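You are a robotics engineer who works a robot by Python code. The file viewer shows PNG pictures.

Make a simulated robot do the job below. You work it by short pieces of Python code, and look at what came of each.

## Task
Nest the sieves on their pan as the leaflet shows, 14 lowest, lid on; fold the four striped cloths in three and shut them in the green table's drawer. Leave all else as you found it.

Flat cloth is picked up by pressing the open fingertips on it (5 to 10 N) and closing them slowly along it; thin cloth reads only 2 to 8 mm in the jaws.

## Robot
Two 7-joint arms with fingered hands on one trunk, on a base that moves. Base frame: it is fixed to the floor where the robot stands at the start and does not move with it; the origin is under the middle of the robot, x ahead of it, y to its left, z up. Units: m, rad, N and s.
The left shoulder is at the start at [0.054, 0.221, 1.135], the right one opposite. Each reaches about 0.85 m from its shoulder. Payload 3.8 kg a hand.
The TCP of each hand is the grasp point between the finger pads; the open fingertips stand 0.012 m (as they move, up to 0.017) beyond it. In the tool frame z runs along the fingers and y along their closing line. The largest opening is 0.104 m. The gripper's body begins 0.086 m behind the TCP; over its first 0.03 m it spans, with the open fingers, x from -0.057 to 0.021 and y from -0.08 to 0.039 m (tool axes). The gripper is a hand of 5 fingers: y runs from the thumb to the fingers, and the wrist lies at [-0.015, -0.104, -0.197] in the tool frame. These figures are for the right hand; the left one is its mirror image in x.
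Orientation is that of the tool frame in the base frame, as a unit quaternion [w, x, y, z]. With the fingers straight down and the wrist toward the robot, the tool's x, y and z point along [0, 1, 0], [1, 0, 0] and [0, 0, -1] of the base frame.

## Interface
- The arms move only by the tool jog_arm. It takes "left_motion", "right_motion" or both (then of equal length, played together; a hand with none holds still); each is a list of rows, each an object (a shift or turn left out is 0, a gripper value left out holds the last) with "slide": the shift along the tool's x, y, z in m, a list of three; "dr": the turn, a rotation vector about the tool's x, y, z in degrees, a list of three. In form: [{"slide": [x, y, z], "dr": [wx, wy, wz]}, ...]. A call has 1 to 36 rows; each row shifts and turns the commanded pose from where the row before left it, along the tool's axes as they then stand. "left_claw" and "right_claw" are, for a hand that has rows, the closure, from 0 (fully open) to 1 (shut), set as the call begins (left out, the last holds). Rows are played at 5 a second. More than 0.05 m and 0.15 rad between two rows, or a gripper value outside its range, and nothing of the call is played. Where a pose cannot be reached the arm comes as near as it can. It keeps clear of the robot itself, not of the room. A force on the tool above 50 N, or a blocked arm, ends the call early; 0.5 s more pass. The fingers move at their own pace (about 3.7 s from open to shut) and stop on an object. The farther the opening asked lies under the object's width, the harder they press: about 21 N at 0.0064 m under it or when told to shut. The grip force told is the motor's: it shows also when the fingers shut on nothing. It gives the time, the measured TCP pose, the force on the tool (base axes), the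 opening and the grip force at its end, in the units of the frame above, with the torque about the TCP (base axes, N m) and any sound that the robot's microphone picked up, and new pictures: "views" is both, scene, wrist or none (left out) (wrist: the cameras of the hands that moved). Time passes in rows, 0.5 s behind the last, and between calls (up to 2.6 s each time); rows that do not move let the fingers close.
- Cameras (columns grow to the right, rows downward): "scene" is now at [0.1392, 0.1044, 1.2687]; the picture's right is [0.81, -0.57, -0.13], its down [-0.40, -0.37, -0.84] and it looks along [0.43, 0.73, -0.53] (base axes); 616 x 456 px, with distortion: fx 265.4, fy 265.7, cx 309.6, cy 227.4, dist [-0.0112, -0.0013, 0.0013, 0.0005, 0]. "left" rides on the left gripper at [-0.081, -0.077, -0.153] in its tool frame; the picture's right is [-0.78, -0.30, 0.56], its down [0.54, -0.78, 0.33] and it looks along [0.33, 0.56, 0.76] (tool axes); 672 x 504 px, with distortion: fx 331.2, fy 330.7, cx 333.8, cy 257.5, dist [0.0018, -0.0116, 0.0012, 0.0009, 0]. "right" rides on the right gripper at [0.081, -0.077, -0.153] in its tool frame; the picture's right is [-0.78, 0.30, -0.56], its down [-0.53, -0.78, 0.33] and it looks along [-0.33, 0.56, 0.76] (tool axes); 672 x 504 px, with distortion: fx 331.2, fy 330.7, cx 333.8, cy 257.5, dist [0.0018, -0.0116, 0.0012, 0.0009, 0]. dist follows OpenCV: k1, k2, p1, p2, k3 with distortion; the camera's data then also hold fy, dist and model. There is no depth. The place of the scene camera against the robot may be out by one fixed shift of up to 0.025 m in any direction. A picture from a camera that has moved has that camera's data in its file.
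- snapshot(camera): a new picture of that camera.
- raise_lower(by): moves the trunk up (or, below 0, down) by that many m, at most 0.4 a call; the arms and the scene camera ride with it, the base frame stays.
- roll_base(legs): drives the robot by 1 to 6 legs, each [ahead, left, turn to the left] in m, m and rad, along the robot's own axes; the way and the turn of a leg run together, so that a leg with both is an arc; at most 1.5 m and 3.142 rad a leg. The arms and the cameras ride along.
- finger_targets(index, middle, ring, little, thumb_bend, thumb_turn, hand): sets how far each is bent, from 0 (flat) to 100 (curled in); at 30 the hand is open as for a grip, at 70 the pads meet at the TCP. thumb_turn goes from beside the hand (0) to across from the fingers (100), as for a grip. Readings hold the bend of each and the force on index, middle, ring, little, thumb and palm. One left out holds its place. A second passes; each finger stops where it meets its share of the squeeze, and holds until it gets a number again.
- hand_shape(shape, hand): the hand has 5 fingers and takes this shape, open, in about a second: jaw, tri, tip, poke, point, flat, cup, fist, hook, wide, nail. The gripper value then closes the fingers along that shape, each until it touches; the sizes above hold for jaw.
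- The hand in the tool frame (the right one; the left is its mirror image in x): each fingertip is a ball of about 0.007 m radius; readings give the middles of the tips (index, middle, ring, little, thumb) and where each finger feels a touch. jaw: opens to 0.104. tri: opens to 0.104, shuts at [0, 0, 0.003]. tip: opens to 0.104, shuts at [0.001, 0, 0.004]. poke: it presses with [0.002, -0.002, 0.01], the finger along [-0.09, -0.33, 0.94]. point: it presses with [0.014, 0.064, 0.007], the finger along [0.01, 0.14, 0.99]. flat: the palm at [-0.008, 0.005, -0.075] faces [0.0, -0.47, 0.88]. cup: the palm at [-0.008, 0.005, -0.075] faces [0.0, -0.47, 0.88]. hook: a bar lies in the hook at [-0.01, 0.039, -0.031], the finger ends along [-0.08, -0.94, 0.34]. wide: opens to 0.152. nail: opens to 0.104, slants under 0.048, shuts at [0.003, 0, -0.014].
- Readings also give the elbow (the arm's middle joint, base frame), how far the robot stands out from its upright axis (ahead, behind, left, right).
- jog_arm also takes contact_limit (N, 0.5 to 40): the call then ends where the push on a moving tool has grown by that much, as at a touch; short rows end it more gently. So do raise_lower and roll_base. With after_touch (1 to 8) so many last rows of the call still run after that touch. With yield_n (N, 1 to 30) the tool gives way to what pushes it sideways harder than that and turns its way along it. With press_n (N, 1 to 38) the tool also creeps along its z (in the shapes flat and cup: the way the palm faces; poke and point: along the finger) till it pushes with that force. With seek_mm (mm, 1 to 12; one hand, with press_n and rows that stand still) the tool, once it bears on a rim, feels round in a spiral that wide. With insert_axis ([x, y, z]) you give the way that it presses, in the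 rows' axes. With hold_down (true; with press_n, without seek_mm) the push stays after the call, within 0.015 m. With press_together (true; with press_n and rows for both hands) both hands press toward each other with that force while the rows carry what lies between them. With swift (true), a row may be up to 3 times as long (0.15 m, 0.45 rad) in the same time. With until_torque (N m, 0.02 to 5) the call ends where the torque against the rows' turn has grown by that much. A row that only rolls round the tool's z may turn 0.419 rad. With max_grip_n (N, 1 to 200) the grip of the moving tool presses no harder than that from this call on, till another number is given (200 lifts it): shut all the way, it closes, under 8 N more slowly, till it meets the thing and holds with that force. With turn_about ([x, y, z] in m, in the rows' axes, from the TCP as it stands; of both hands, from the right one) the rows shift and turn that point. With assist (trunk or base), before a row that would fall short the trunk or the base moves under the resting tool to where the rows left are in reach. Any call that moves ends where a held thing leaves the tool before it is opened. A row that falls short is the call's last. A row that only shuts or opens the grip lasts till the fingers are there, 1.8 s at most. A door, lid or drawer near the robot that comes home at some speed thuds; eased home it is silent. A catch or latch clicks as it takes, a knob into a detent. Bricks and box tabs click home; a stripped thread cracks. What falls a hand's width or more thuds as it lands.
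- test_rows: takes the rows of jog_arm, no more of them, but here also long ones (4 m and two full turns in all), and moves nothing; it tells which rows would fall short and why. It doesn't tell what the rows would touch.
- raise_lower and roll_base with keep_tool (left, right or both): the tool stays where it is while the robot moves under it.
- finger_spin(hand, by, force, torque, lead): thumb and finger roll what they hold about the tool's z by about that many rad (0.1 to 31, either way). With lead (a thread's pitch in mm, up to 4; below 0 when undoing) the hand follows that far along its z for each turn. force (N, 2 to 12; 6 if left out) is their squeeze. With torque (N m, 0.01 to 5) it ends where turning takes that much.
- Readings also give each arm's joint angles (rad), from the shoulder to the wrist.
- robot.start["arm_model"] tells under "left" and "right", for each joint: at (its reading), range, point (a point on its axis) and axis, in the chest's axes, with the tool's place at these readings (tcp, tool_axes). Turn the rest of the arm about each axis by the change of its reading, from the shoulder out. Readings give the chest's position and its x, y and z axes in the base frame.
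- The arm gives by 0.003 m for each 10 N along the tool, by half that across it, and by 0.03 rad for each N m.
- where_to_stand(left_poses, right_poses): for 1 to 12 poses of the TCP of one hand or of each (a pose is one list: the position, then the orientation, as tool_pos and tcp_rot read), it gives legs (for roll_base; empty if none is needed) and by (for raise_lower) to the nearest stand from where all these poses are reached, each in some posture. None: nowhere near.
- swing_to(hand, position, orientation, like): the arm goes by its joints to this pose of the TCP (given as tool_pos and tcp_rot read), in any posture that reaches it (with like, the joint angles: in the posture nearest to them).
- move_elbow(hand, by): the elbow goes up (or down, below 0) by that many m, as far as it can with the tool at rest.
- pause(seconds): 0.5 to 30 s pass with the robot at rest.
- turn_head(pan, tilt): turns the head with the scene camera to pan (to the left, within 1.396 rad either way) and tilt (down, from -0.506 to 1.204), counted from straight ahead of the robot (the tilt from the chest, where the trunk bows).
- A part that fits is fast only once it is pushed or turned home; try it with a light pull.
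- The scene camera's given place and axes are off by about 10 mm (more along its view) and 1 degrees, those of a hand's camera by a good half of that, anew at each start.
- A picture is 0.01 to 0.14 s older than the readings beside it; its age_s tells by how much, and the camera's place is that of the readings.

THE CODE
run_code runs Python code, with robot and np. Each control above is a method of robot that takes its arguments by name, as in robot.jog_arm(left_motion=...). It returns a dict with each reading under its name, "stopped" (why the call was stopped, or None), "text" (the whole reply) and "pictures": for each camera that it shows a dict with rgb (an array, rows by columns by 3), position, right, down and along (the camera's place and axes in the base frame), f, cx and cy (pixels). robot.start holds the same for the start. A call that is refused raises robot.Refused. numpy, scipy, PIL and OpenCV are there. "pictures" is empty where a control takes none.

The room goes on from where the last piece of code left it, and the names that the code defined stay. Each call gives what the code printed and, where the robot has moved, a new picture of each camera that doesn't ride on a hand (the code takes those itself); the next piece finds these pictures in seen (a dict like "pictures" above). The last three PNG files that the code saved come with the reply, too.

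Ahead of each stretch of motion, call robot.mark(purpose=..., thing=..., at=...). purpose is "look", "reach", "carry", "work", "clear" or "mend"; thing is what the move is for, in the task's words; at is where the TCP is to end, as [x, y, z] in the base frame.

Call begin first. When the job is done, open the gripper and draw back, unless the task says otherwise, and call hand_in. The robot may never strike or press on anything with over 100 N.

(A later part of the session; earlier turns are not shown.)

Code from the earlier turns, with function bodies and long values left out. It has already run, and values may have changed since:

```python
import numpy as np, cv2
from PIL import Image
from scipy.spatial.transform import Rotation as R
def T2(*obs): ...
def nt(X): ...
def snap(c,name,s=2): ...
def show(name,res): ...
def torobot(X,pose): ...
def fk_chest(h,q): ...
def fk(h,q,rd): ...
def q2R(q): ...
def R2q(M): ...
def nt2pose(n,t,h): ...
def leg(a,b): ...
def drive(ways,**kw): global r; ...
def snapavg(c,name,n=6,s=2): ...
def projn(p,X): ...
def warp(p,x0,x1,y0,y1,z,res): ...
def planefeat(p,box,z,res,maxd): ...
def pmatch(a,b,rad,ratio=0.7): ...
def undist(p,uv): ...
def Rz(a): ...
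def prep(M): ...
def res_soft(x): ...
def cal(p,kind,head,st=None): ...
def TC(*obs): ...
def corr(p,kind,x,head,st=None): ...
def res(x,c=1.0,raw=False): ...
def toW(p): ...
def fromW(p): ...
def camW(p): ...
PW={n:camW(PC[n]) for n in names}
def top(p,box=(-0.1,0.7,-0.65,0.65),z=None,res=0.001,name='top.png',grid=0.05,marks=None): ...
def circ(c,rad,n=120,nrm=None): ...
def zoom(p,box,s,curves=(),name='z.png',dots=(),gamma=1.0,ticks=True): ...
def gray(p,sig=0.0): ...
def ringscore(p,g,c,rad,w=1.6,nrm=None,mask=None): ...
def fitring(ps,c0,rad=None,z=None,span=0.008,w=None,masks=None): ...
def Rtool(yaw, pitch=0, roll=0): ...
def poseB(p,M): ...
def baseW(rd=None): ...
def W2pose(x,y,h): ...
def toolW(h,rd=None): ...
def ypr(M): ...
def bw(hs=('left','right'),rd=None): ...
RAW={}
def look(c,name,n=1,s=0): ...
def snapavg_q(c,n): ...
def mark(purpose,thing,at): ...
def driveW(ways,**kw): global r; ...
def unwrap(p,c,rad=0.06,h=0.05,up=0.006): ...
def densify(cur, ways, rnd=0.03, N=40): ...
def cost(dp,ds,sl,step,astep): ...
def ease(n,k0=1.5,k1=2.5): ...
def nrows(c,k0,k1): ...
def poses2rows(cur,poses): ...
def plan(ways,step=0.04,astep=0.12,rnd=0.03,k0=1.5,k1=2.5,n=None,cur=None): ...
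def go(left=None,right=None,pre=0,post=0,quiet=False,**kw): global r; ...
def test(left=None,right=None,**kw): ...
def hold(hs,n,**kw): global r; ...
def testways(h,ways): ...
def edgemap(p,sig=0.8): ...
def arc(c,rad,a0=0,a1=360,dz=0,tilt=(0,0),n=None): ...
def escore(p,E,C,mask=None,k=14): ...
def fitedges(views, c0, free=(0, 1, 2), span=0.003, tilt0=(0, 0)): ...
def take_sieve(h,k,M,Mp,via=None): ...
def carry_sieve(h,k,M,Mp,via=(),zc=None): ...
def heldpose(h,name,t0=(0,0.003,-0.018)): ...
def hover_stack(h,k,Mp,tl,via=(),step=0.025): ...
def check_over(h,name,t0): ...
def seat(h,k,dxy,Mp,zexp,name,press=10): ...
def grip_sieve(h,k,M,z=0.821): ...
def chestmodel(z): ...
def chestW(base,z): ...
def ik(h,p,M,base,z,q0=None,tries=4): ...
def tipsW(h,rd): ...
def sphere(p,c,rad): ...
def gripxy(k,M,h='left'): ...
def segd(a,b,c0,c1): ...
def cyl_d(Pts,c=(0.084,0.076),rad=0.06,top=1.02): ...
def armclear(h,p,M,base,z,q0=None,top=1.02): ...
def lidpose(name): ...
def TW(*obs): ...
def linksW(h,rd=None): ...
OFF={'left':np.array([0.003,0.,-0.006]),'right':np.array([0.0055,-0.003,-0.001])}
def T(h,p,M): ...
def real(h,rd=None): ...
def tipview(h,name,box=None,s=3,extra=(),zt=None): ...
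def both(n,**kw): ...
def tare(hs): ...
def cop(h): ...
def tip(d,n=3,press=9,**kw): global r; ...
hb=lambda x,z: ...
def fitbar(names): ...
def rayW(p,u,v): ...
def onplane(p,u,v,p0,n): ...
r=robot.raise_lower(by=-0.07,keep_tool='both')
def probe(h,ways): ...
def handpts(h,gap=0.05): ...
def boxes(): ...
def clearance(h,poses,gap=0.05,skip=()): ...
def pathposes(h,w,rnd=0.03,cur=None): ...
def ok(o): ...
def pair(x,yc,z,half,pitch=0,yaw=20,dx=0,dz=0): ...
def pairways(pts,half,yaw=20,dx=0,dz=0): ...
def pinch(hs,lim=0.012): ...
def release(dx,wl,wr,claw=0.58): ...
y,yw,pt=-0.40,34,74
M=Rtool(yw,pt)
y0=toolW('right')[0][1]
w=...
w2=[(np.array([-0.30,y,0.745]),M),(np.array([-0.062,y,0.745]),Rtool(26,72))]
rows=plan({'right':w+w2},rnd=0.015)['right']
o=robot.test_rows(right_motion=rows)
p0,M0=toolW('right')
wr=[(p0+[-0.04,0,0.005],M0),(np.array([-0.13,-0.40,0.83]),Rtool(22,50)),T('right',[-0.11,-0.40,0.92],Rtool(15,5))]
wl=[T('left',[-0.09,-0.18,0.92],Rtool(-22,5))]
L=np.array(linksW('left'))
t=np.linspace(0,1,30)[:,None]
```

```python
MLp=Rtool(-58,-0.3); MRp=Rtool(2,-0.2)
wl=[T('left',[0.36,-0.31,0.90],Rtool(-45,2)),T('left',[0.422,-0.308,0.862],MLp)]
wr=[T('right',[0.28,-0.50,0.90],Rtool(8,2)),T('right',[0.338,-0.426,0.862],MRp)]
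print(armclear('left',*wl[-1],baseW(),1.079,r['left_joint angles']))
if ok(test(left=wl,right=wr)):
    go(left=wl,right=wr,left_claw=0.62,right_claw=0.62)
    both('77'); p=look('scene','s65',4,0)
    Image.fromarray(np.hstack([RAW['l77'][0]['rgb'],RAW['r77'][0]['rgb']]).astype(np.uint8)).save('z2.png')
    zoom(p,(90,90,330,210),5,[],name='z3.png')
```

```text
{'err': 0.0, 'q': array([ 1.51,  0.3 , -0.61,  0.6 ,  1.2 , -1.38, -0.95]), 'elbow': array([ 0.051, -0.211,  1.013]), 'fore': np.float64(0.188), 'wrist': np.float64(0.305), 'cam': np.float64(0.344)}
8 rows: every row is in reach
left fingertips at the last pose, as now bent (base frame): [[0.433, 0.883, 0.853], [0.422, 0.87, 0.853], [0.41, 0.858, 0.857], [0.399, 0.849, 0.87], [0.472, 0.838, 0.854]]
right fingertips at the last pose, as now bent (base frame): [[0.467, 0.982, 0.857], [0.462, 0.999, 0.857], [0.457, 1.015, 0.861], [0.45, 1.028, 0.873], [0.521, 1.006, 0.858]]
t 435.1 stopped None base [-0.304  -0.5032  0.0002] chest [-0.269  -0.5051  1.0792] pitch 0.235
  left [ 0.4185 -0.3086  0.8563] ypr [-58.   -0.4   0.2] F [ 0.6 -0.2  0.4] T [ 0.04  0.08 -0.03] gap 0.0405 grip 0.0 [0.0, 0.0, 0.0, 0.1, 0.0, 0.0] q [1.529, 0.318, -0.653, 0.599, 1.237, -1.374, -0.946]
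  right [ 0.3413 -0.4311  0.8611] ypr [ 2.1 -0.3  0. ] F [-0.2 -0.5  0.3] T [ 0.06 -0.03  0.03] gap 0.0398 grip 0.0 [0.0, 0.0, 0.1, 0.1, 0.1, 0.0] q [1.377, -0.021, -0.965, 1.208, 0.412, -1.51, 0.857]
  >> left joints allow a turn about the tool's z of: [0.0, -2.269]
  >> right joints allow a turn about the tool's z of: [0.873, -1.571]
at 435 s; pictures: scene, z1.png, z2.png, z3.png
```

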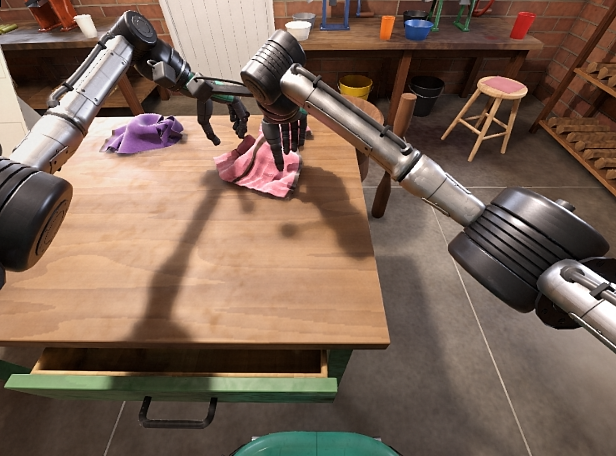

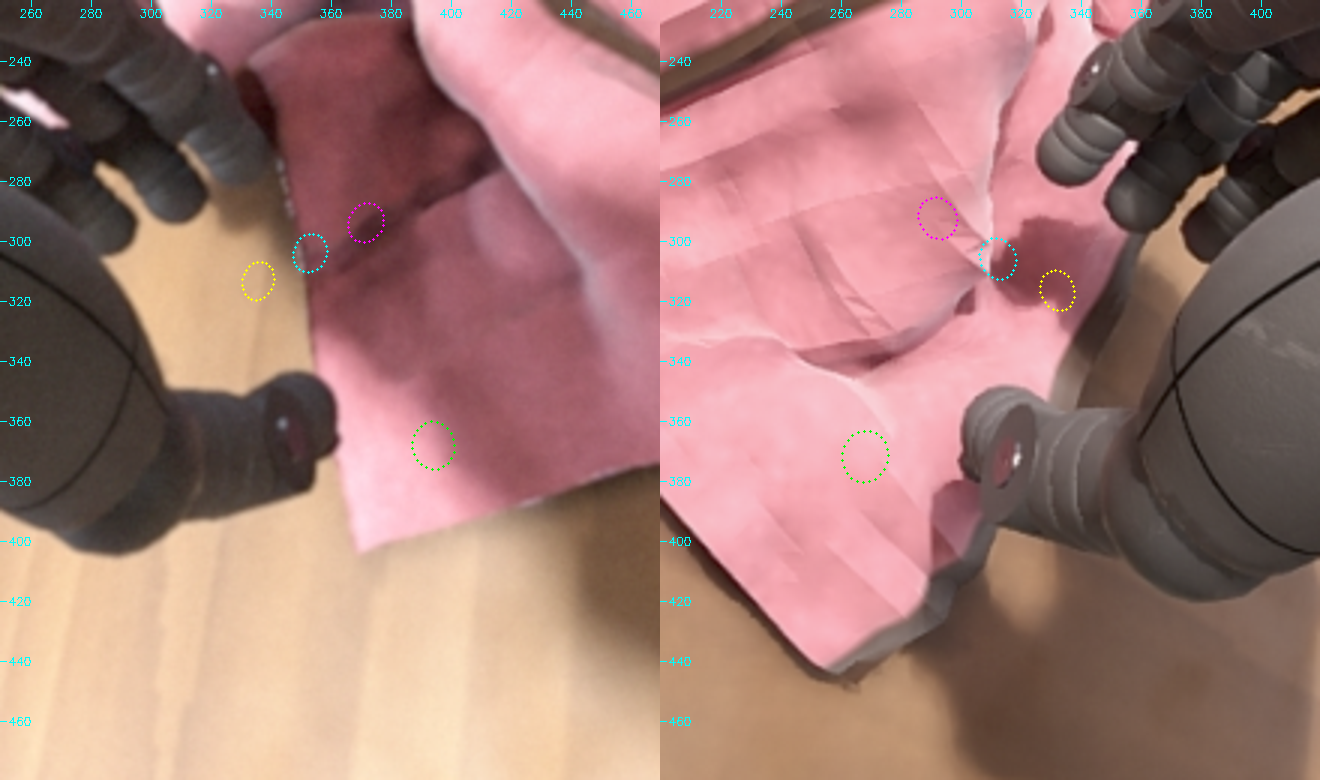

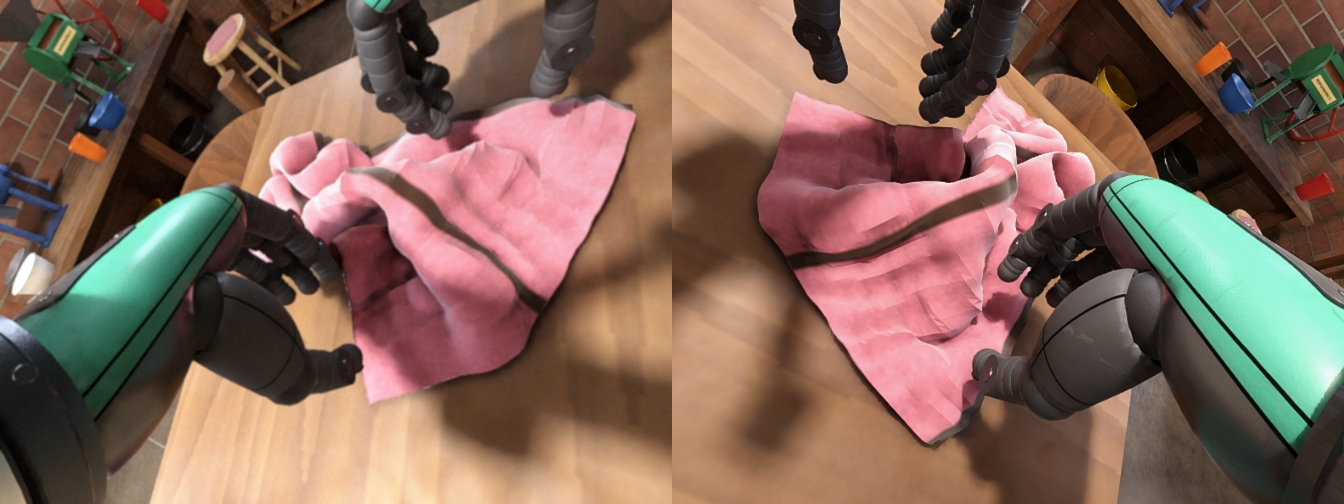

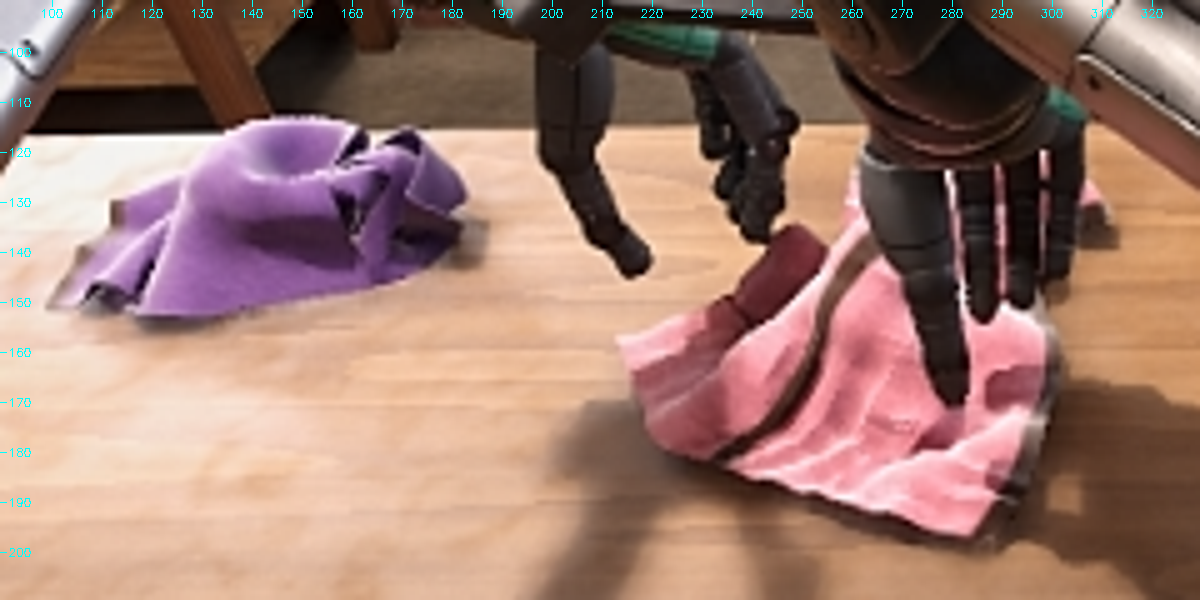

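```python
MLp=Rtool(-61,-0.3)
go(left=[T('left',[0.412,-0.309,0.8215],MLp)],right=[T('right',[0.327,-0.425,0.8215],MRp)],n=4)
a=np.hstack([tipview('left','l78'),tipview('right','r78')])
pinch(['left','right'])
Image.fromarray(a).save('z2.png'); both('79')
```

```text
t 436.5 stopped None base [-0.304  -0.5032  0.0002] chest [-0.269  -0.5051  1.0792] pitch 0.235
  left [ 0.4091 -0.3105  0.8151] ypr [-60.9  -0.3  -0.1] F [ 0.7 -0.2  0.7] T [ 0.08  0.1  -0.03] gap 0.0405 grip 0.1 [0.0, 0.0, 0.1, 0.0, 0.0, 0.0] q [1.449, 0.323, -0.639, 0.62, 1.251, -1.347, -1.018]
  right [ 0.33   -0.4309  0.8203] ypr [ 2.1 -0.3  0. ] F [-0.1 -0.2  0.6] T [0.03 0.02 0.02] gap 0.0398 grip 0.1 [0.1, 0.0, 0.0, 0.0, 0.0, 0.0] q [1.292, 0.005, -0.998, 1.255, 0.367, -1.471, 0.895]
  >> left joints allow a turn about the tool's z of: [0.0, -2.443]
  >> right joints allow a turn about the tool's z of: [0.873, -1.571]
t 437.8 stopped None base [-0.304  -0.5032  0.0002] chest [-0.2712 -0.5058  1.0793] pitch 0.233
  left [ 0.4083 -0.3111  0.8118] ypr [-60.9  -0.4   0.2] F [1.1 0.3 9.1] T [ 0.3   0.2  -0.05] gap 0.0398 grip 0.1 [0.0, 0.1, 0.1, 0.0, 0.0, 0.0] q [1.447, 0.318, -0.639, 0.606, 1.246, -1.337, -1.028]
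  right [ 0.3292 -0.4303  0.8152] ypr [2.1 0.1 0.2] F [ 0.3 -0.6 11.2] T [0.03 0.08 0.  ] gap 0.0398 grip 0.0 [0.1, 0.0, 0.1, 0.0, 0.0, 0.0] q [1.281, 0.003, -1.004, 1.248, 0.354, -1.454, 0.899]
  >> left_mean force: [-0.98, -0.38, 5.33]
  >> right_mean force: [-0.17, 0.46, 5.83]
  >> left joints allow a turn about the tool's z of: [0.0, -2.443]
  >> right joints allow a turn about the tool's z of: [0.873, -1.571]
left F [0.4488 0.4985 8.4   ] centre of pressure in tool x,y (mm) [  2.3 -28.4] gap 0.0398
right F [ 0.3057 -0.3956 10.6   ] centre of pressure in tool x,y (mm) [ 1.2 -6. ] gap 0.0398
left F [0.9143 0.6813 9.2   ] centre of pressure in tool x,y (mm) [  0.8 -22.1] gap 0.0381
right F [ 0.3489 -0.615   7.6   ] centre of pressure in tool x,y (mm) [  3.9 -23. ] gap 0.0408
left F [0.492  0.2791 8.1   ] centre of pressure in tool x,y (mm) [-4.1 15.7] gap 0.0394
right F [-0.2791  0.492   7.1   ] centre of pressure in tool x,y (mm) [-3.7  9.8] gap 0.0401
t 444.0 stopped None base [-0.304  -0.5032  0.0002] chest [-0.2716 -0.5057  1.079 ] pitch 0.232
  left [ 0.408  -0.3116  0.8119] ypr [-60.9  -1.2   0. ] F [-1.2  0.   8.1] T [ 0.14  0.1  -0.02] gap 0.0 grip 21.3 [0.1, 0.0, 0.1, 0.0, 0.0, 0.0] q [1.463, 0.302, -0.648, 0.574, 1.237, -1.344, -1.03]
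  right [ 0.3284 -0.4297  0.8162] ypr [ 2.  -0.4 -0. ] F [-2.7  0.4  9.5] T [0.01 0.02 0.  ] gap 0.0 grip 21.3 [0.1, 0.0, 0.0, 0.0, 0.0, 0.0] q [1.285, -0.005, -1.0, 1.237, 0.358, -1.463, 0.897]
  >> left_mean force: [1.26, 0.57, 8.79]
  >> right_mean force: [2.33, 0.31, 8.7]
  >> left joints allow a turn about the tool's z of: [0.0, -2.269]
  >> right joints allow a turn about the tool's z of: [0.873, -1.571]
left [[-0.0067, 0.0029, 0.0042], [0.0116, 0.0022, 0.0045], [0.0284, -0.0013, 0.0008], [0.0436, 0.0016, -0.0122], [0.0008, -0.0108, 0.0037]]
right [[0.0063, 0.003, 0.0041], [-0.0117, 0.0032, 0.0057], [-0.0276, -0.0001, -0.0006], [-0.0427, 0.0024, -0.013], [0.0003, -0.0118, 0.0042]]
at 444 s; pictures: scene, z2.png, z1.png
```

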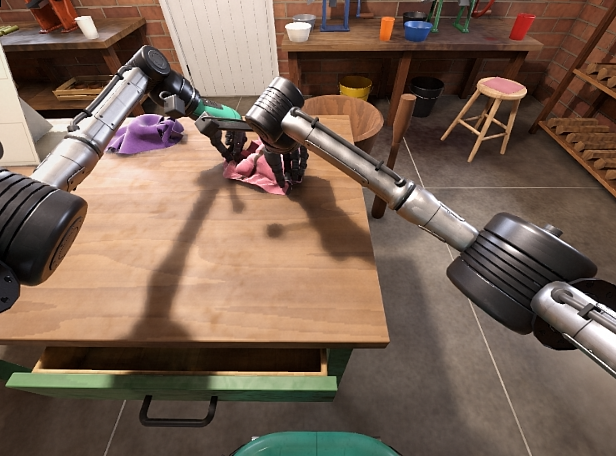

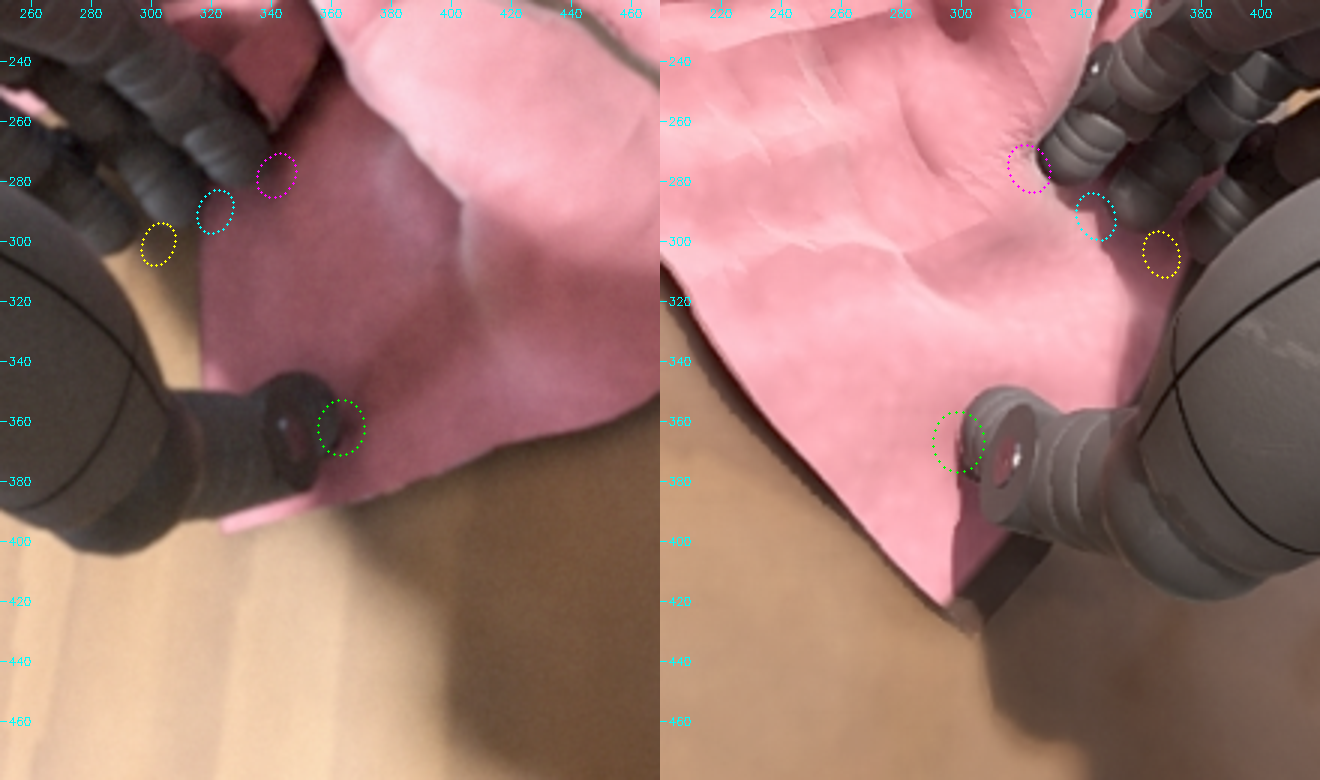

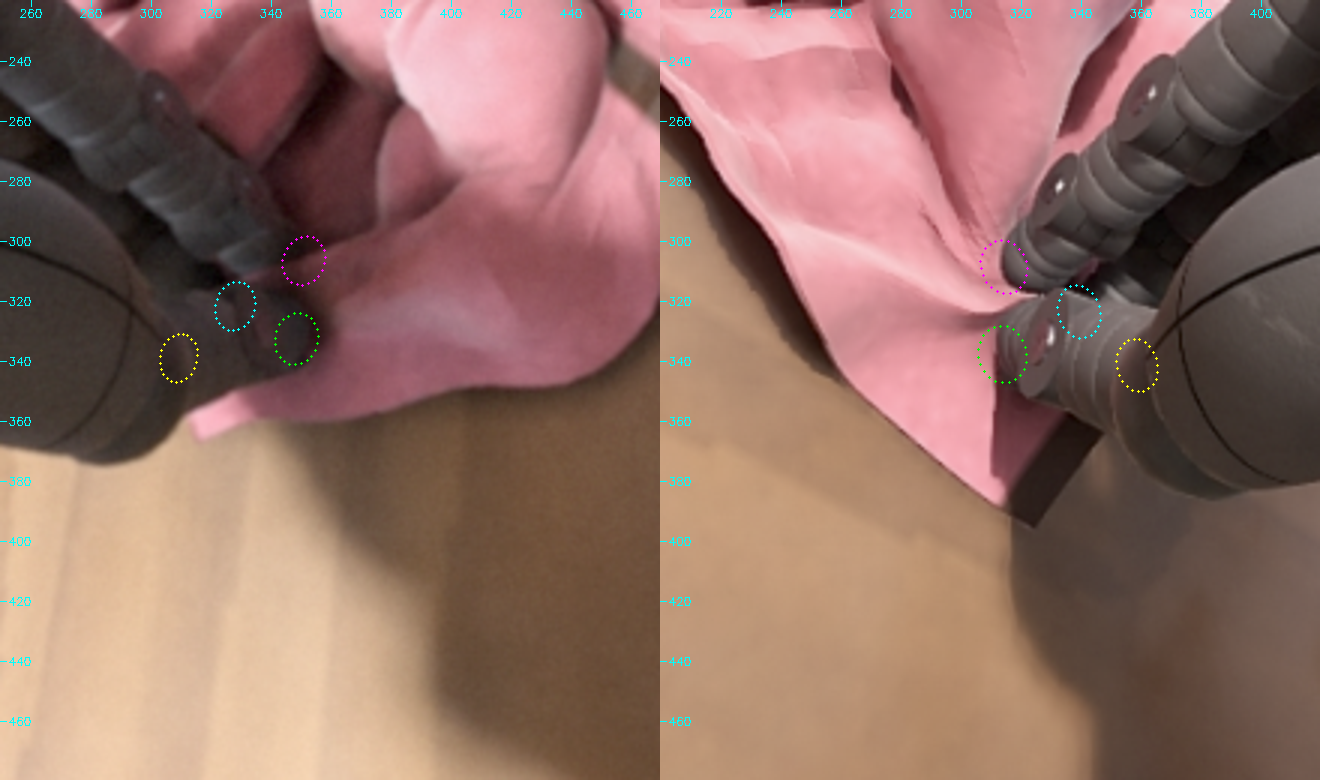

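```python
yc=-0.425; half=0.092
wl=[T('left',[0.402,-0.312,0.86],Rtool(-50,0)),T('left',[0.375,-0.325,0.96],Rtool(-30,8)),T('left',[0.37,yc+half,1.06],Rtool(-20,18)),T('left',[0.40,yc+half,1.165],Rtool(-20,28))]
wr=[T('right',[0.328,-0.445,0.86],Rtool(6,0)),T('right',[0.35,-0.50,0.96],Rtool(15,8)),T('right',[0.37,yc-half,1.06],Rtool(20,18)),T('right',[0.40,yc-half,1.165],Rtool(20,28))]
def maxdist(wl,wr,**kw):
    rows=plan({'left':wl,'right':wr},**kw); out=[]
    P={h:toolW(h) for h in rows}
    for a,b in zip(rows['left'],rows['right']):
        for h,rw in (('left',a),('right',b)):
            p,M=P[h]; P[h]=(p+M@np.array(rw['slide']),M@R.from_rotvec(np.radians(rw['dr'])).as_matrix())
        out.append(np.linalg.norm(P['left'][0]+P['left'][1]@OFF['left']-P['right'][0]-P['right'][1]@OFF['right']))
    return np.round(out,3)
print(maxdist(wl,wr,step=0.03,k0=3,k1=3))
mark('carry','the pink striped cloth',[0.12,yc,0.815])
if ok(test(left=wl,right=wr,step=0.03)) and maxdist(wl,wr,step=0.03,k0=3,k1=3).max()<0.195:
    go(left=wl,right=wr,step=0.03,k0=3,k1=3)
    p=look('scene','s66',3,2)
    look('left','l80',2,0); look('right','r80',2,0)
    Image.fromarray((255*(np.hstack([RAW['l80'][0]['rgb'],RAW['r80'][0]['rgb']])/255.)**0.8).astype(np.uint8)).save('z1.png')
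```

```text
[0.144 0.147 0.152 0.157 0.161 0.168 0.174 0.178 0.18  0.182 0.184 0.184
 0.184 0.184 0.184 0.184]
15 rows: every row is in reach
left fingertips at the last pose, as now bent (base frame): [[0.452, 0.896, 1.151], [0.451, 0.878, 1.151], [0.454, 0.861, 1.151], [0.457, 0.846, 1.164], [0.464, 0.888, 1.144]]
right fingertips at the last pose, as now bent (base frame): [[0.403, 1.058, 1.156], [0.392, 1.073, 1.155], [0.387, 1.088, 1.158], [0.382, 1.103, 1.17], [0.41, 1.07, 1.149]]
t 447.7 stopped None base [-0.304  -0.5032  0.0002] chest [-0.2687 -0.5053  1.0791] pitch 0.235
  left [ 0.4043 -0.3371  1.1529] ypr [-20.3  27.5   0. ] F [ 0.7 -0.6  0.2] T [0.07 0.11 0.03] gap 0.0 grip 20.9 [0.1, 0.0, 0.0, 0.0, 0.0, 0.0] q [1.592, 0.485, -0.51, 1.403, 0.855, -1.326, 0.143]
  right [ 0.4093 -0.5204  1.1589] ypr [20.1 27.7  0.1] F [-0.3 -1.9  0.6] T [0.14 0.05 0.2 ] gap 0.0 grip 20.9 [0.0, 0.1, 0.1, 0.1, 0.1, 0.0] q [1.695, 0.169, -0.651, 1.272, 0.625, -1.311, 0.346]
  >> left joints allow a turn about the tool's z of: [1.047, -1.92]
  >> right joints allow a turn about the tool's z of: [1.396, -1.047]
at 448 s; pictures: scene, s66.png, z1.png
```

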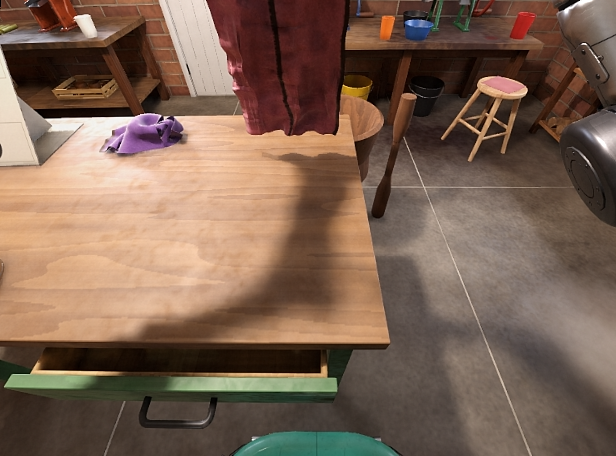

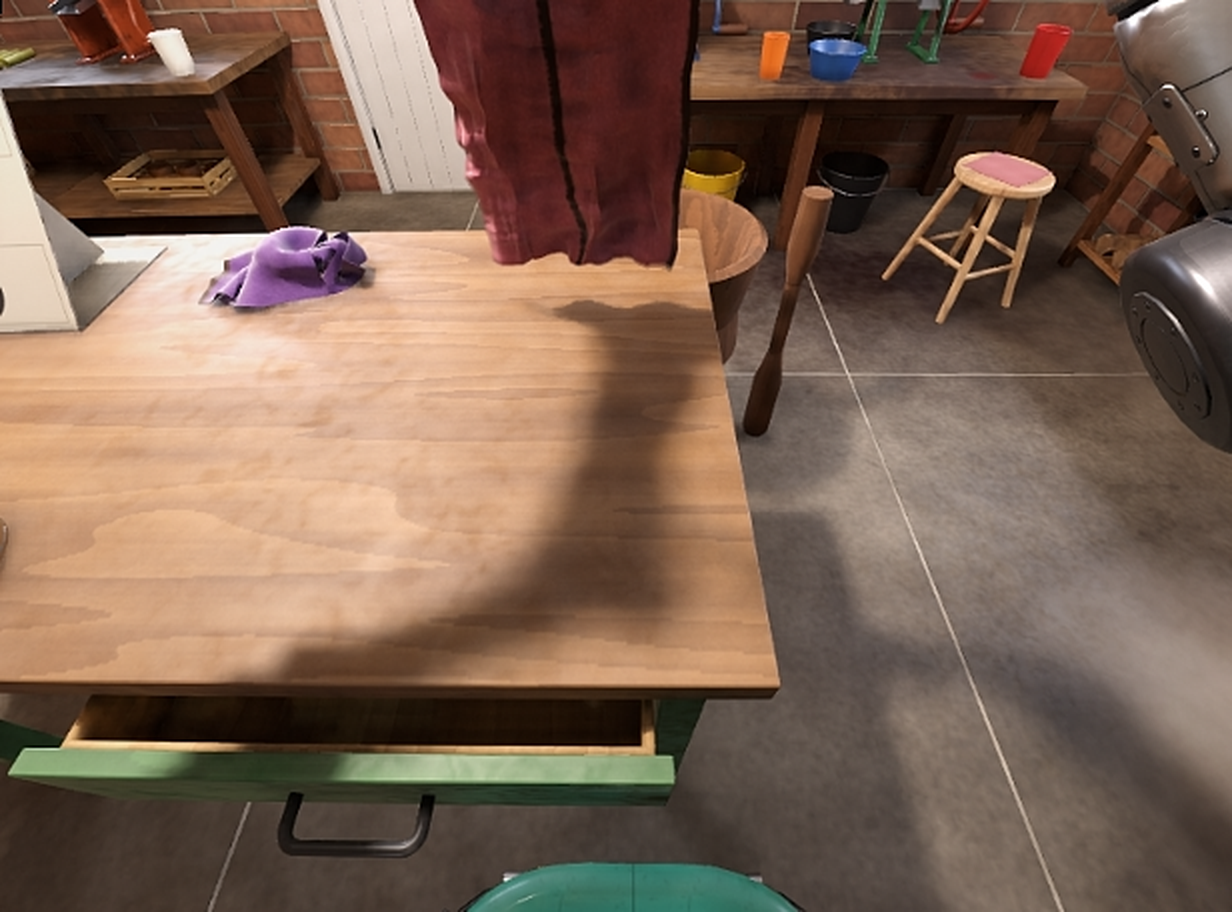

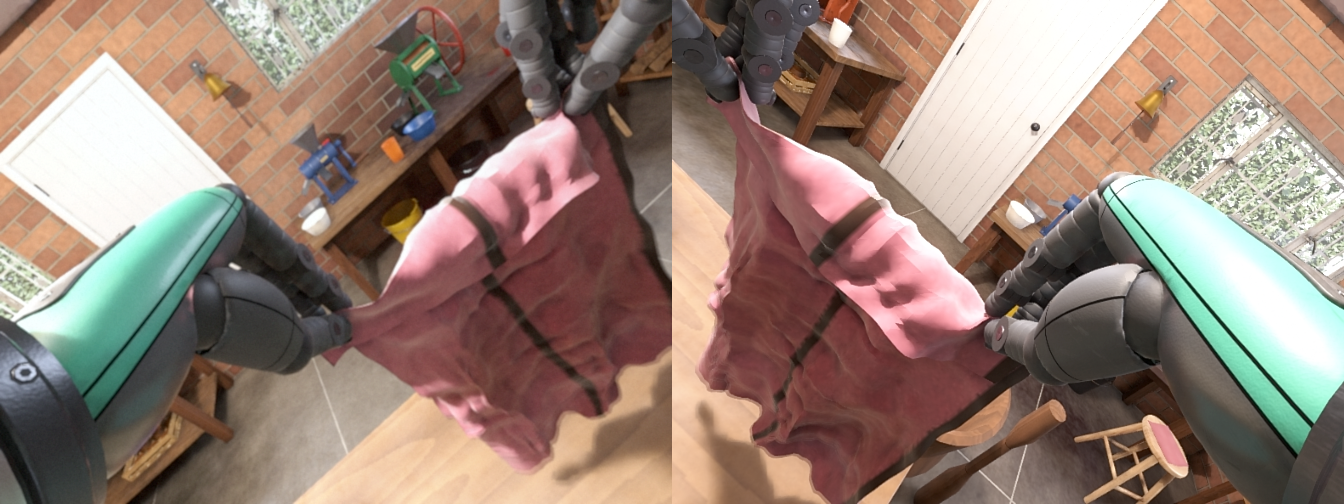

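```python
half=0.096
W_=pairways([(0.468,yc,1.135,28),(0.39,yc,1.088,25),(0.345,yc,1.05,22),(0.20,yc,0.915,10),(0.128,yc,0.858,2),(0.134,yc,0.822,-0.3)],half)
print(armclear('left',*W_['left'][-1],baseW(),1.079,r['left_joint angles']))
if ok(test(**W_,step=0.024,rnd=0.015)):
    go(**W_,step=0.024,rnd=0.015,k0=2,k1=3)
    p=look('scene','s67',3,2)
    look('left','l81',2,0); look('right','r81',2,0)
    Image.fromarray((255*(np.hstack([RAW['l81'][0]['rgb'],RAW['r81'][0]['rgb']])/255.)**0.9).astype(np.uint8)).save('z1.png')
```

```text
{'err': 0.0, 'q': array([ 0.83,  1.24, -0.78,  2.42,  0.85, -1.19,  0.76]), 'elbow': array([-0.147, -0.013,  0.987]), 'fore': np.float64(0.14), 'wrist': np.float64(0.25), 'cam': np.float64(0.376)}
24 rows: every row is in reach
left fingertips at the last pose, as now bent (base frame): [[0.717, 0.963, 0.811], [0.713, 0.944, 0.811], [0.717, 0.929, 0.814], [0.714, 0.914, 0.827], [0.728, 0.955, 0.811]]
right fingertips at the last pose, as now bent (base frame): [[0.664, 1.135, 0.817], [0.655, 1.15, 0.817], [0.647, 1.165, 0.821], [0.637, 1.176, 0.834], [0.671, 1.148, 0.817]]
t 456.0 stopped None base [-0.304  -0.5032  0.0002] chest [-0.2694 -0.5056  1.0786] pitch 0.235
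  left [ 0.1337 -0.3326  0.8168] ypr [-19.9  -0.    0.2] F [ 0.7 -2.3  5.8] T [-0.    0.15  0.02] gap 0.0 grip 21.4 [0.1, 0.0, 0.0, 0.1, 0.1, 0.0] q [0.529, 1.061, -0.438, 2.421, 0.789, -1.337, 0.62]
  right [ 0.137  -0.5244  0.8218] ypr [19.6 -0.3  0.1] F [-0.4  1.2  0.5] T [ 0.09 -0.04  0.01] gap 0.0 grip 20.9 [0.1, 0.1, 0.0, 0.0, 0.0, 0.0] q [0.935, 0.541, -0.937, 2.262, 0.49, -1.658, 0.84]
  >> left joints allow a turn about the tool's z of: [3.84, -0.873]
  >> right joints allow a turn about the tool's z of: [0.524, -4.014]
at 456 s; pictures: scene, s67.png, z1.png
```

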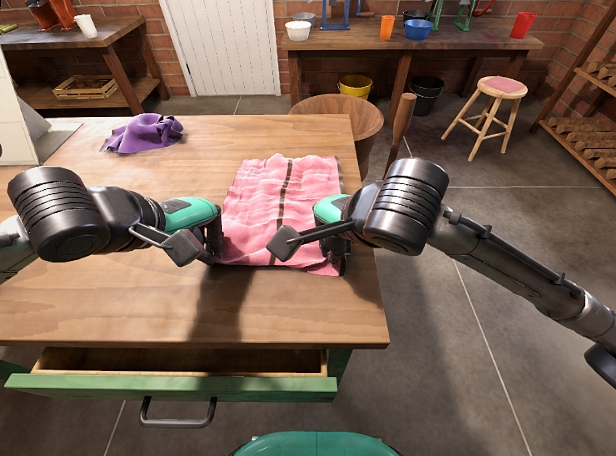

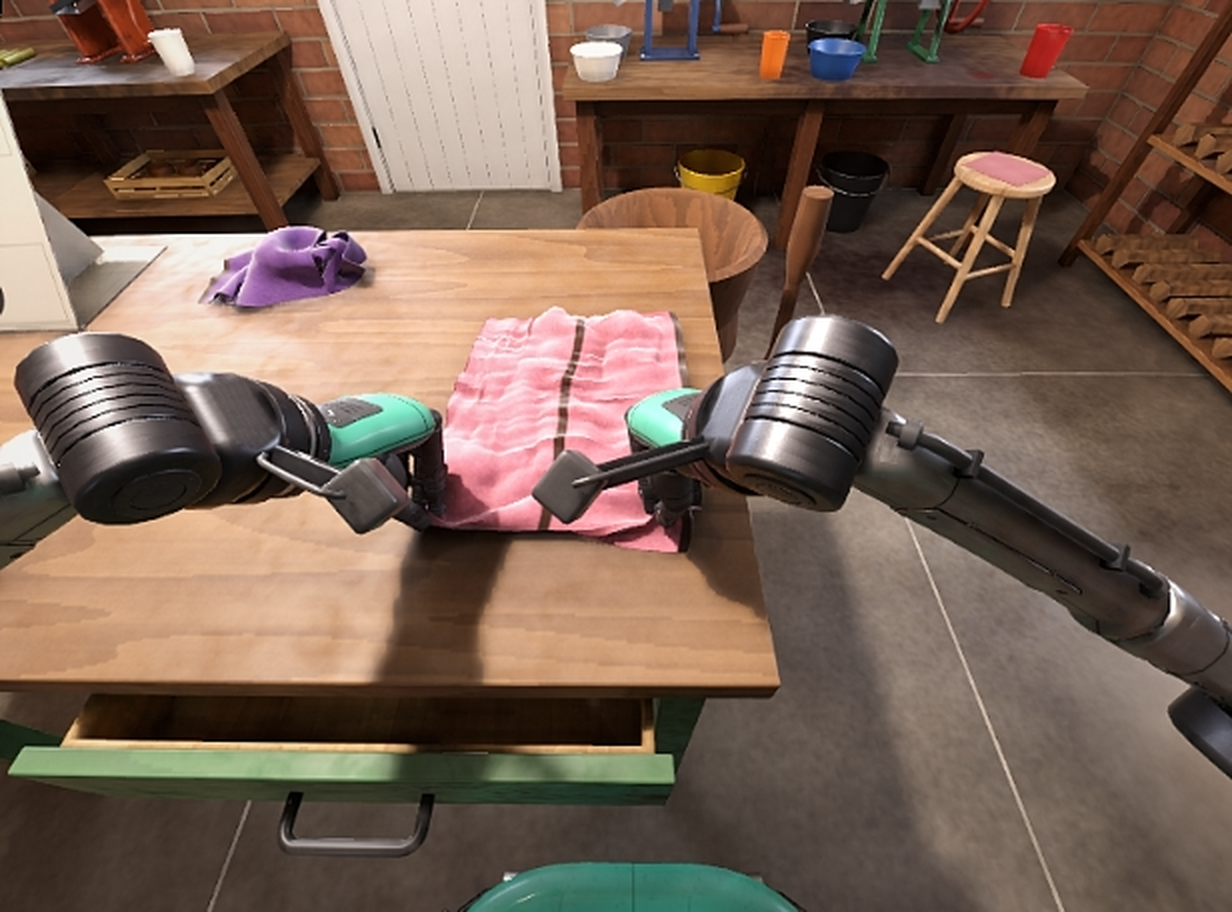

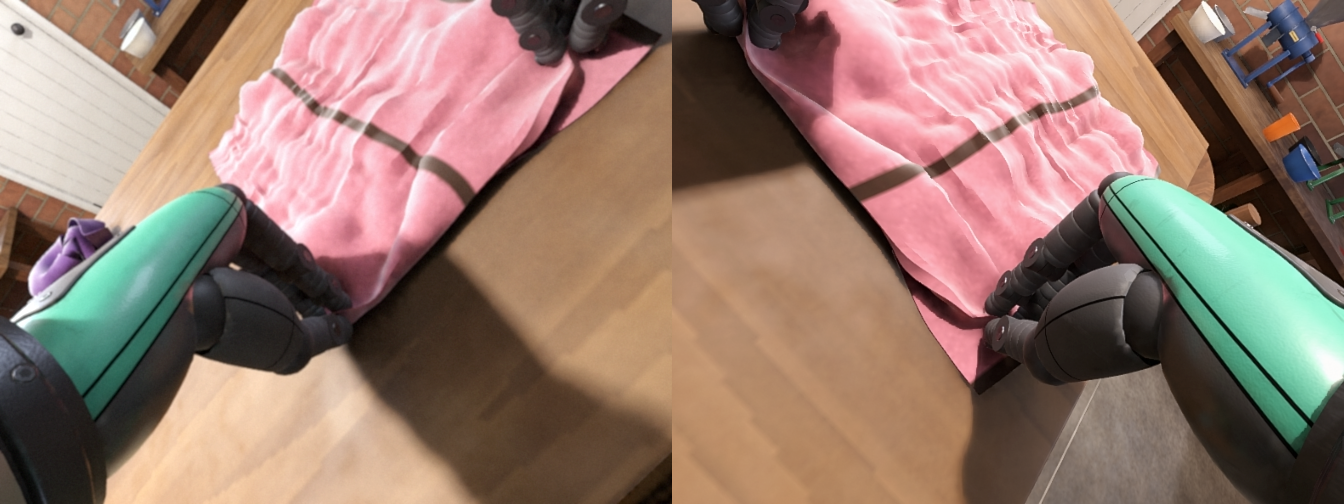

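```python
W_=pairways([(0.124,yc,0.856,0),(0.138,yc,0.832,0),(0.156,yc,0.8215,-0.3)],half-0.001)
mark('mend','the pink striped cloth',[0.156,yc,0.82])
if ok(test(**W_,step=0.014,rnd=0.008)):
    go(**W_,step=0.014,rnd=0.008,k0=1,k1=1.5)
    look('left','l82',2,0); look('right','r82',2,0)
    Image.fromarray((255*(np.hstack([RAW['l82'][0]['rgb'],RAW['r82'][0]['rgb']])/255.)**0.8).astype(np.uint8)).save('z1.png')
```

```text
7 rows: every row is in reach
left fingertips at the last pose, as now bent (base frame): [[0.696, 0.958, 0.81], [0.693, 0.94, 0.809], [0.697, 0.924, 0.812], [0.693, 0.909, 0.825], [0.708, 0.95, 0.811]]
right fingertips at the last pose, as now bent (base frame): [[0.641, 1.128, 0.815], [0.632, 1.143, 0.816], [0.625, 1.158, 0.82], [0.614, 1.169, 0.833], [0.649, 1.142, 0.817]]
t 457.8 stopped None base [-0.304  -0.5032  0.0002] chest [-0.2688 -0.5052  1.0785] pitch 0.236
  left [ 0.1554 -0.3325  0.8142] ypr [-19.8  -0.2   0.1] F [ 0.4 -2.5  2.1] T [0.01 0.1  0.03] gap 0.0 grip 20.7 [0.1, 0.0, 0.1, 0.0, 0.1, 0.1] q [0.592, 1.002, -0.475, 2.342, 0.787, -1.351, 0.572]
  right [ 0.1608 -0.5236  0.8203] ypr [20.1 -0.3  0.1] F [-0.5  2.2  0.7] T [ 0.02 -0.01 -0.02] gap 0.0 grip 21.0 [0.0, 0.1, 0.0, 0.0, 0.1, 0.0] q [0.955, 0.52, -0.916, 2.182, 0.511, -1.618, 0.789]
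  >> left joints allow a turn about the tool's z of: [3.665, -0.873]
  >> right joints allow a turn about the tool's z of: [1.92, -3.84]
at 458 s; pictures: scene, z1.png
```

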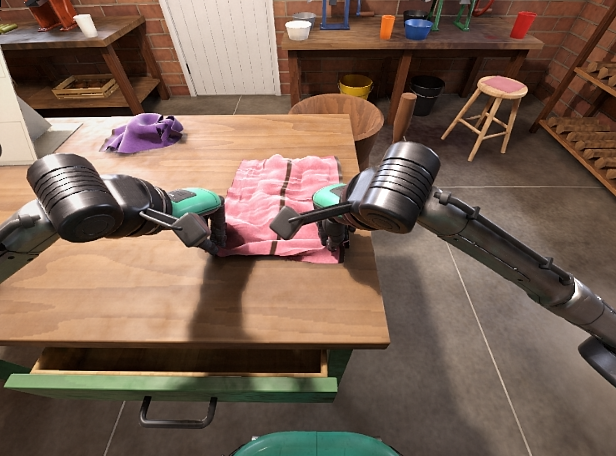

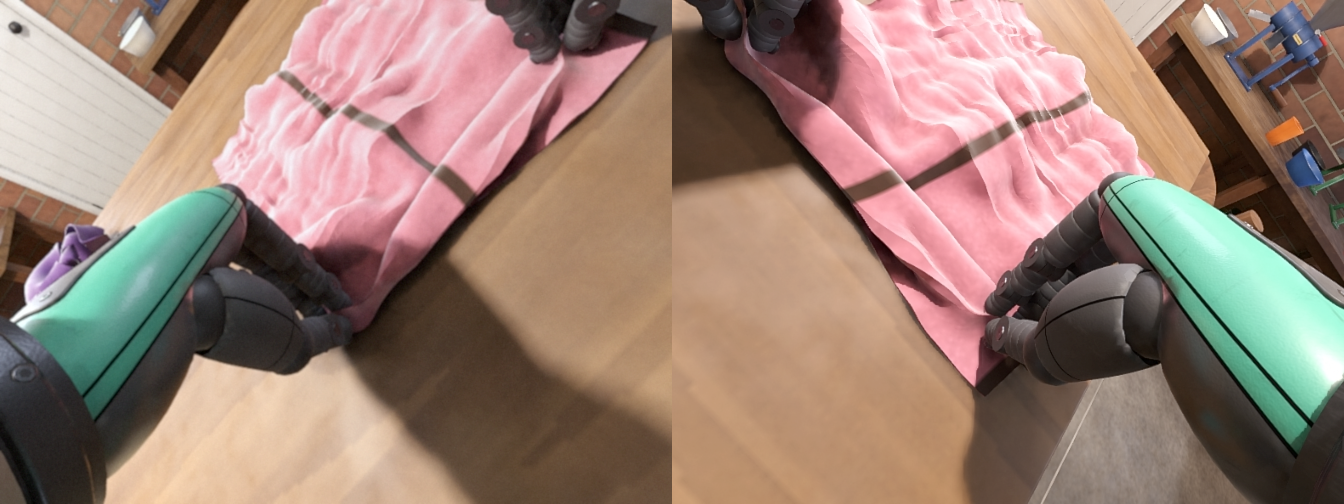

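```python
mark('work','the pink striped cloth',[0.124,yc,0.818])
hold(['left','right'],2,press_n=3)
pl,Ml=toolW('left'); pr_,Mr=toolW('right')
go(left=[(pl+[-0.032,0,0],Ml)],right=[(pr_+[-0.032,0,0],Mr)],n=8,k0=1,k1=1,left_claw=0.6,right_claw=0.6,press_n=3)
look('left','l83',2,0); look('right','r83',2,0)
Image.fromarray((255*(np.hstack([RAW['l83'][0]['rgb'],RAW['r83'][0]['rgb']])/255.)**0.8).astype(np.uint8)).save('z1.png')
```

```text
t 458.6 stopped None base [-0.304  -0.5032  0.0002] chest [-0.269  -0.5053  1.0785] pitch 0.236
  left [ 0.155  -0.3327  0.8138] ypr [-19.7  -0.6  -0.1] F [ 0.9 -3.1  2.8] T [-0.    0.14  0.03] gap 0.0 grip 21.0 [0.1, 0.1, 0.0, 0.0, 0.0, 0.0] q [0.597, 0.998, -0.476, 2.337, 0.794, -1.356, 0.572]
  right [ 0.1607 -0.5244  0.8192] ypr [20.1 -0.3  0.1] F [-0.6  2.9  0.8] T [ 0.05 -0.02 -0.01] gap 0.0 grip 20.7 [0.0, 0.0, 0.1, 0.0, 0.0, 0.0] q [0.951, 0.524, -0.918, 2.183, 0.508, -1.614, 0.789]
  >> left_mean force: [-1.43, 2.28, 2.38]
  >> right_mean force: [1.12, -2.35, 0.72]
  >> left joints allow a turn about the tool's z of: [3.665, -0.873]
  >> right joints allow a turn about the tool's z of: [1.92, -3.84]
t 460.6 stopped None base [-0.304  -0.5032  0.0002] chest [-0.269  -0.5053  1.0786] pitch 0.236
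  left [ 0.1234 -0.3324  0.8116] ypr [-19.7  -0.3  -0. ] F [ 1.4 -0.3  2.8] T [-0.    0.03  0.  ] gap 0.0415 grip 0.0 [0.0, 0.0, 0.0, 0.1, 0.1, 0.0] q [0.485, 1.087, -0.424, 2.45, 0.78, -1.321, 0.641]
  right [ 0.1292 -0.5244  0.8168] ypr [20.1 -0.3 -0. ] F [0.7 0.1 1.6] T [ 0.03 -0.04  0.01] gap 0.0418 grip 0.1 [0.1, 0.0, 0.0, 0.0, 0.0, 0.0] q [0.908, 0.548, -0.939, 2.286, 0.469, -1.656, 0.838]
  >> left joints allow a turn about the tool's z of: [3.84, -0.873]
  >> right joints allow a turn about the tool's z of: [0.524, -4.014]
at 461 s; pictures: scene, z1.png
```

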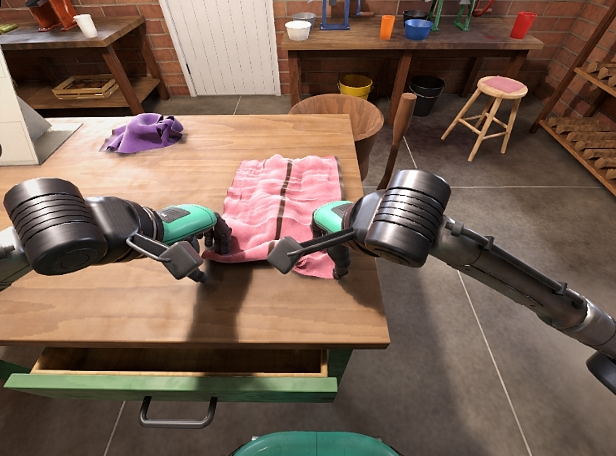

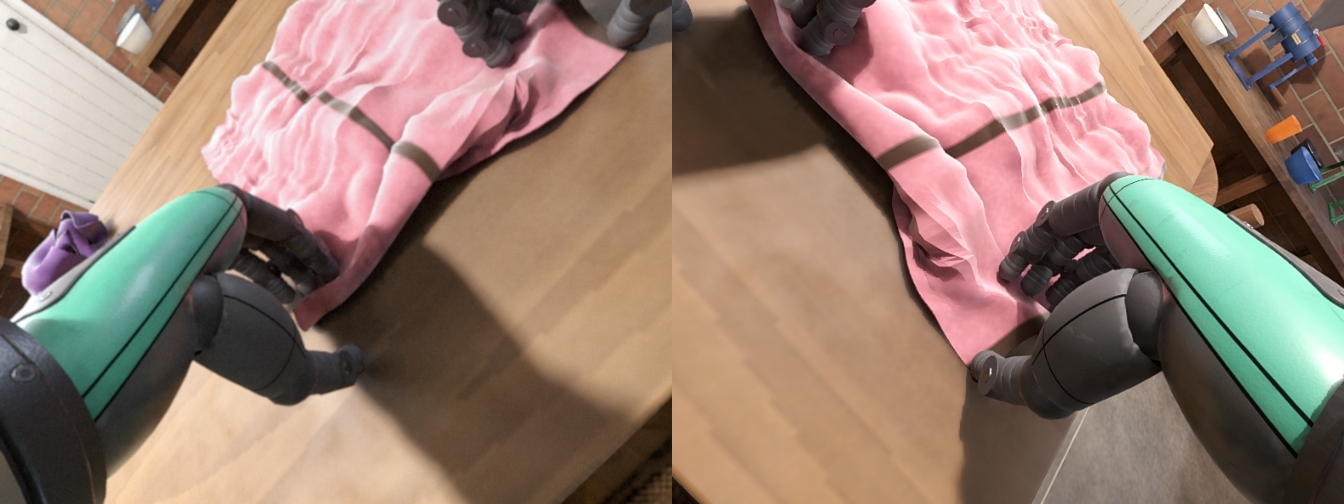

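```python
p=look('scene','s68',12,0)
a=zoom(p,(92,105,196,162),12,[],name='z1.png',gamma=0.8)
b=zoom(PW['s62'],(205,60,285,102),15,[],name='z2.png',gamma=0.8)
print([k for k in PW.keys()])
```

```text
['s0', 's1', 's2', 's3', 'l0', 'r0', 's4', 's5', 'l1', 'r1', 's6', 'l2', 'r2', 's7', 'r3', 's8', 'l4', 'r4', 's9', 'l5', 'r5', 'l6', 's10', 'l7', 'l8', 's11', 'l9', 's12', 'l10', 'l11', 's13', 'l12', 's14', 'l13', 's15', 's16', 'l14', 'l15', 'l16', 'l17', 'l18', 'l18s', 'l19', 'l19s', 'l20', 's17', 'l21', 'l22', 'l22s', 'l23', 'l23s', 'r6', 's18', 'r7', 'r8', 'r9', 's19', 'r10', 'r10s', 'r11', 'r11s', 'l24', 'r12', 'l25', 'l26', 'l26s', 'l27', 'l27s', 'r13', 'r14', 'r15', 's20', 'r16', 's21', 'r17', 's22', 'r18', 's23', 'l28', 'l29', 'r29', 'l30', 'r30', 'l31', 'r31', 's24', 'l32', 'l33', 'r33', 'l34', 'l35', 'r35', 'l36', 'r36', 's25', 'l37', 'r37', 'l38', 'r38', 's26', 's27', 'l39', 's28', 's29', 'l40', 'l41', 's30', 'l42', 's31', 's32', 's33', 's34', 'l43', 'r43', 'l44', 'r44', 's35', 'l45', 'r45', 'l46', 'r46', 's36', 'l47', 'r47', 's37', 'l48', 'r48', 's38', 'l49', 'r49', 's39', 'l50', 'r50', 's40', 'l51', 'r51', 'l52', 'r52', 's41', 'l53', 'r53', 'l54', 'r54', 's42', 'l55', 'r55', 's43', 'l56', 'r56', 's44', 'l57', 'r57', 's45', 'l58', 'r58', 's46', 's47', 'l59', 'r59', 's48', 'l60', 'r60', 's49', 's50', 'l61', 'r61', 's51', 'l62', 'r62', 's52', 'l63', 'r63', 's53', 'l64', 'r64', 's54', 'l65', 'r65', 's55', 'r66', 'r67', 's56', 's57', 'l68', 'r68', 'l69', 'l70', 's58', 'l71', 'r71', 's59', 'l72', 'r72', 's60', 'l73', 'r73', 's61', 'l74', 'r74', 's62', 'l75', 'r75', 's63', 's64', 'l76', 'r76', 'l77', 'r77', 's65', 'l78', 'r78', 'l79', 'r79', 's66', 'l80', 'r80', 's67', 'l81', 'r81', 'l82', 'r82', 'l83', 'r83', 's68']
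at 461 s; pictures: z1.png, z2.png
```

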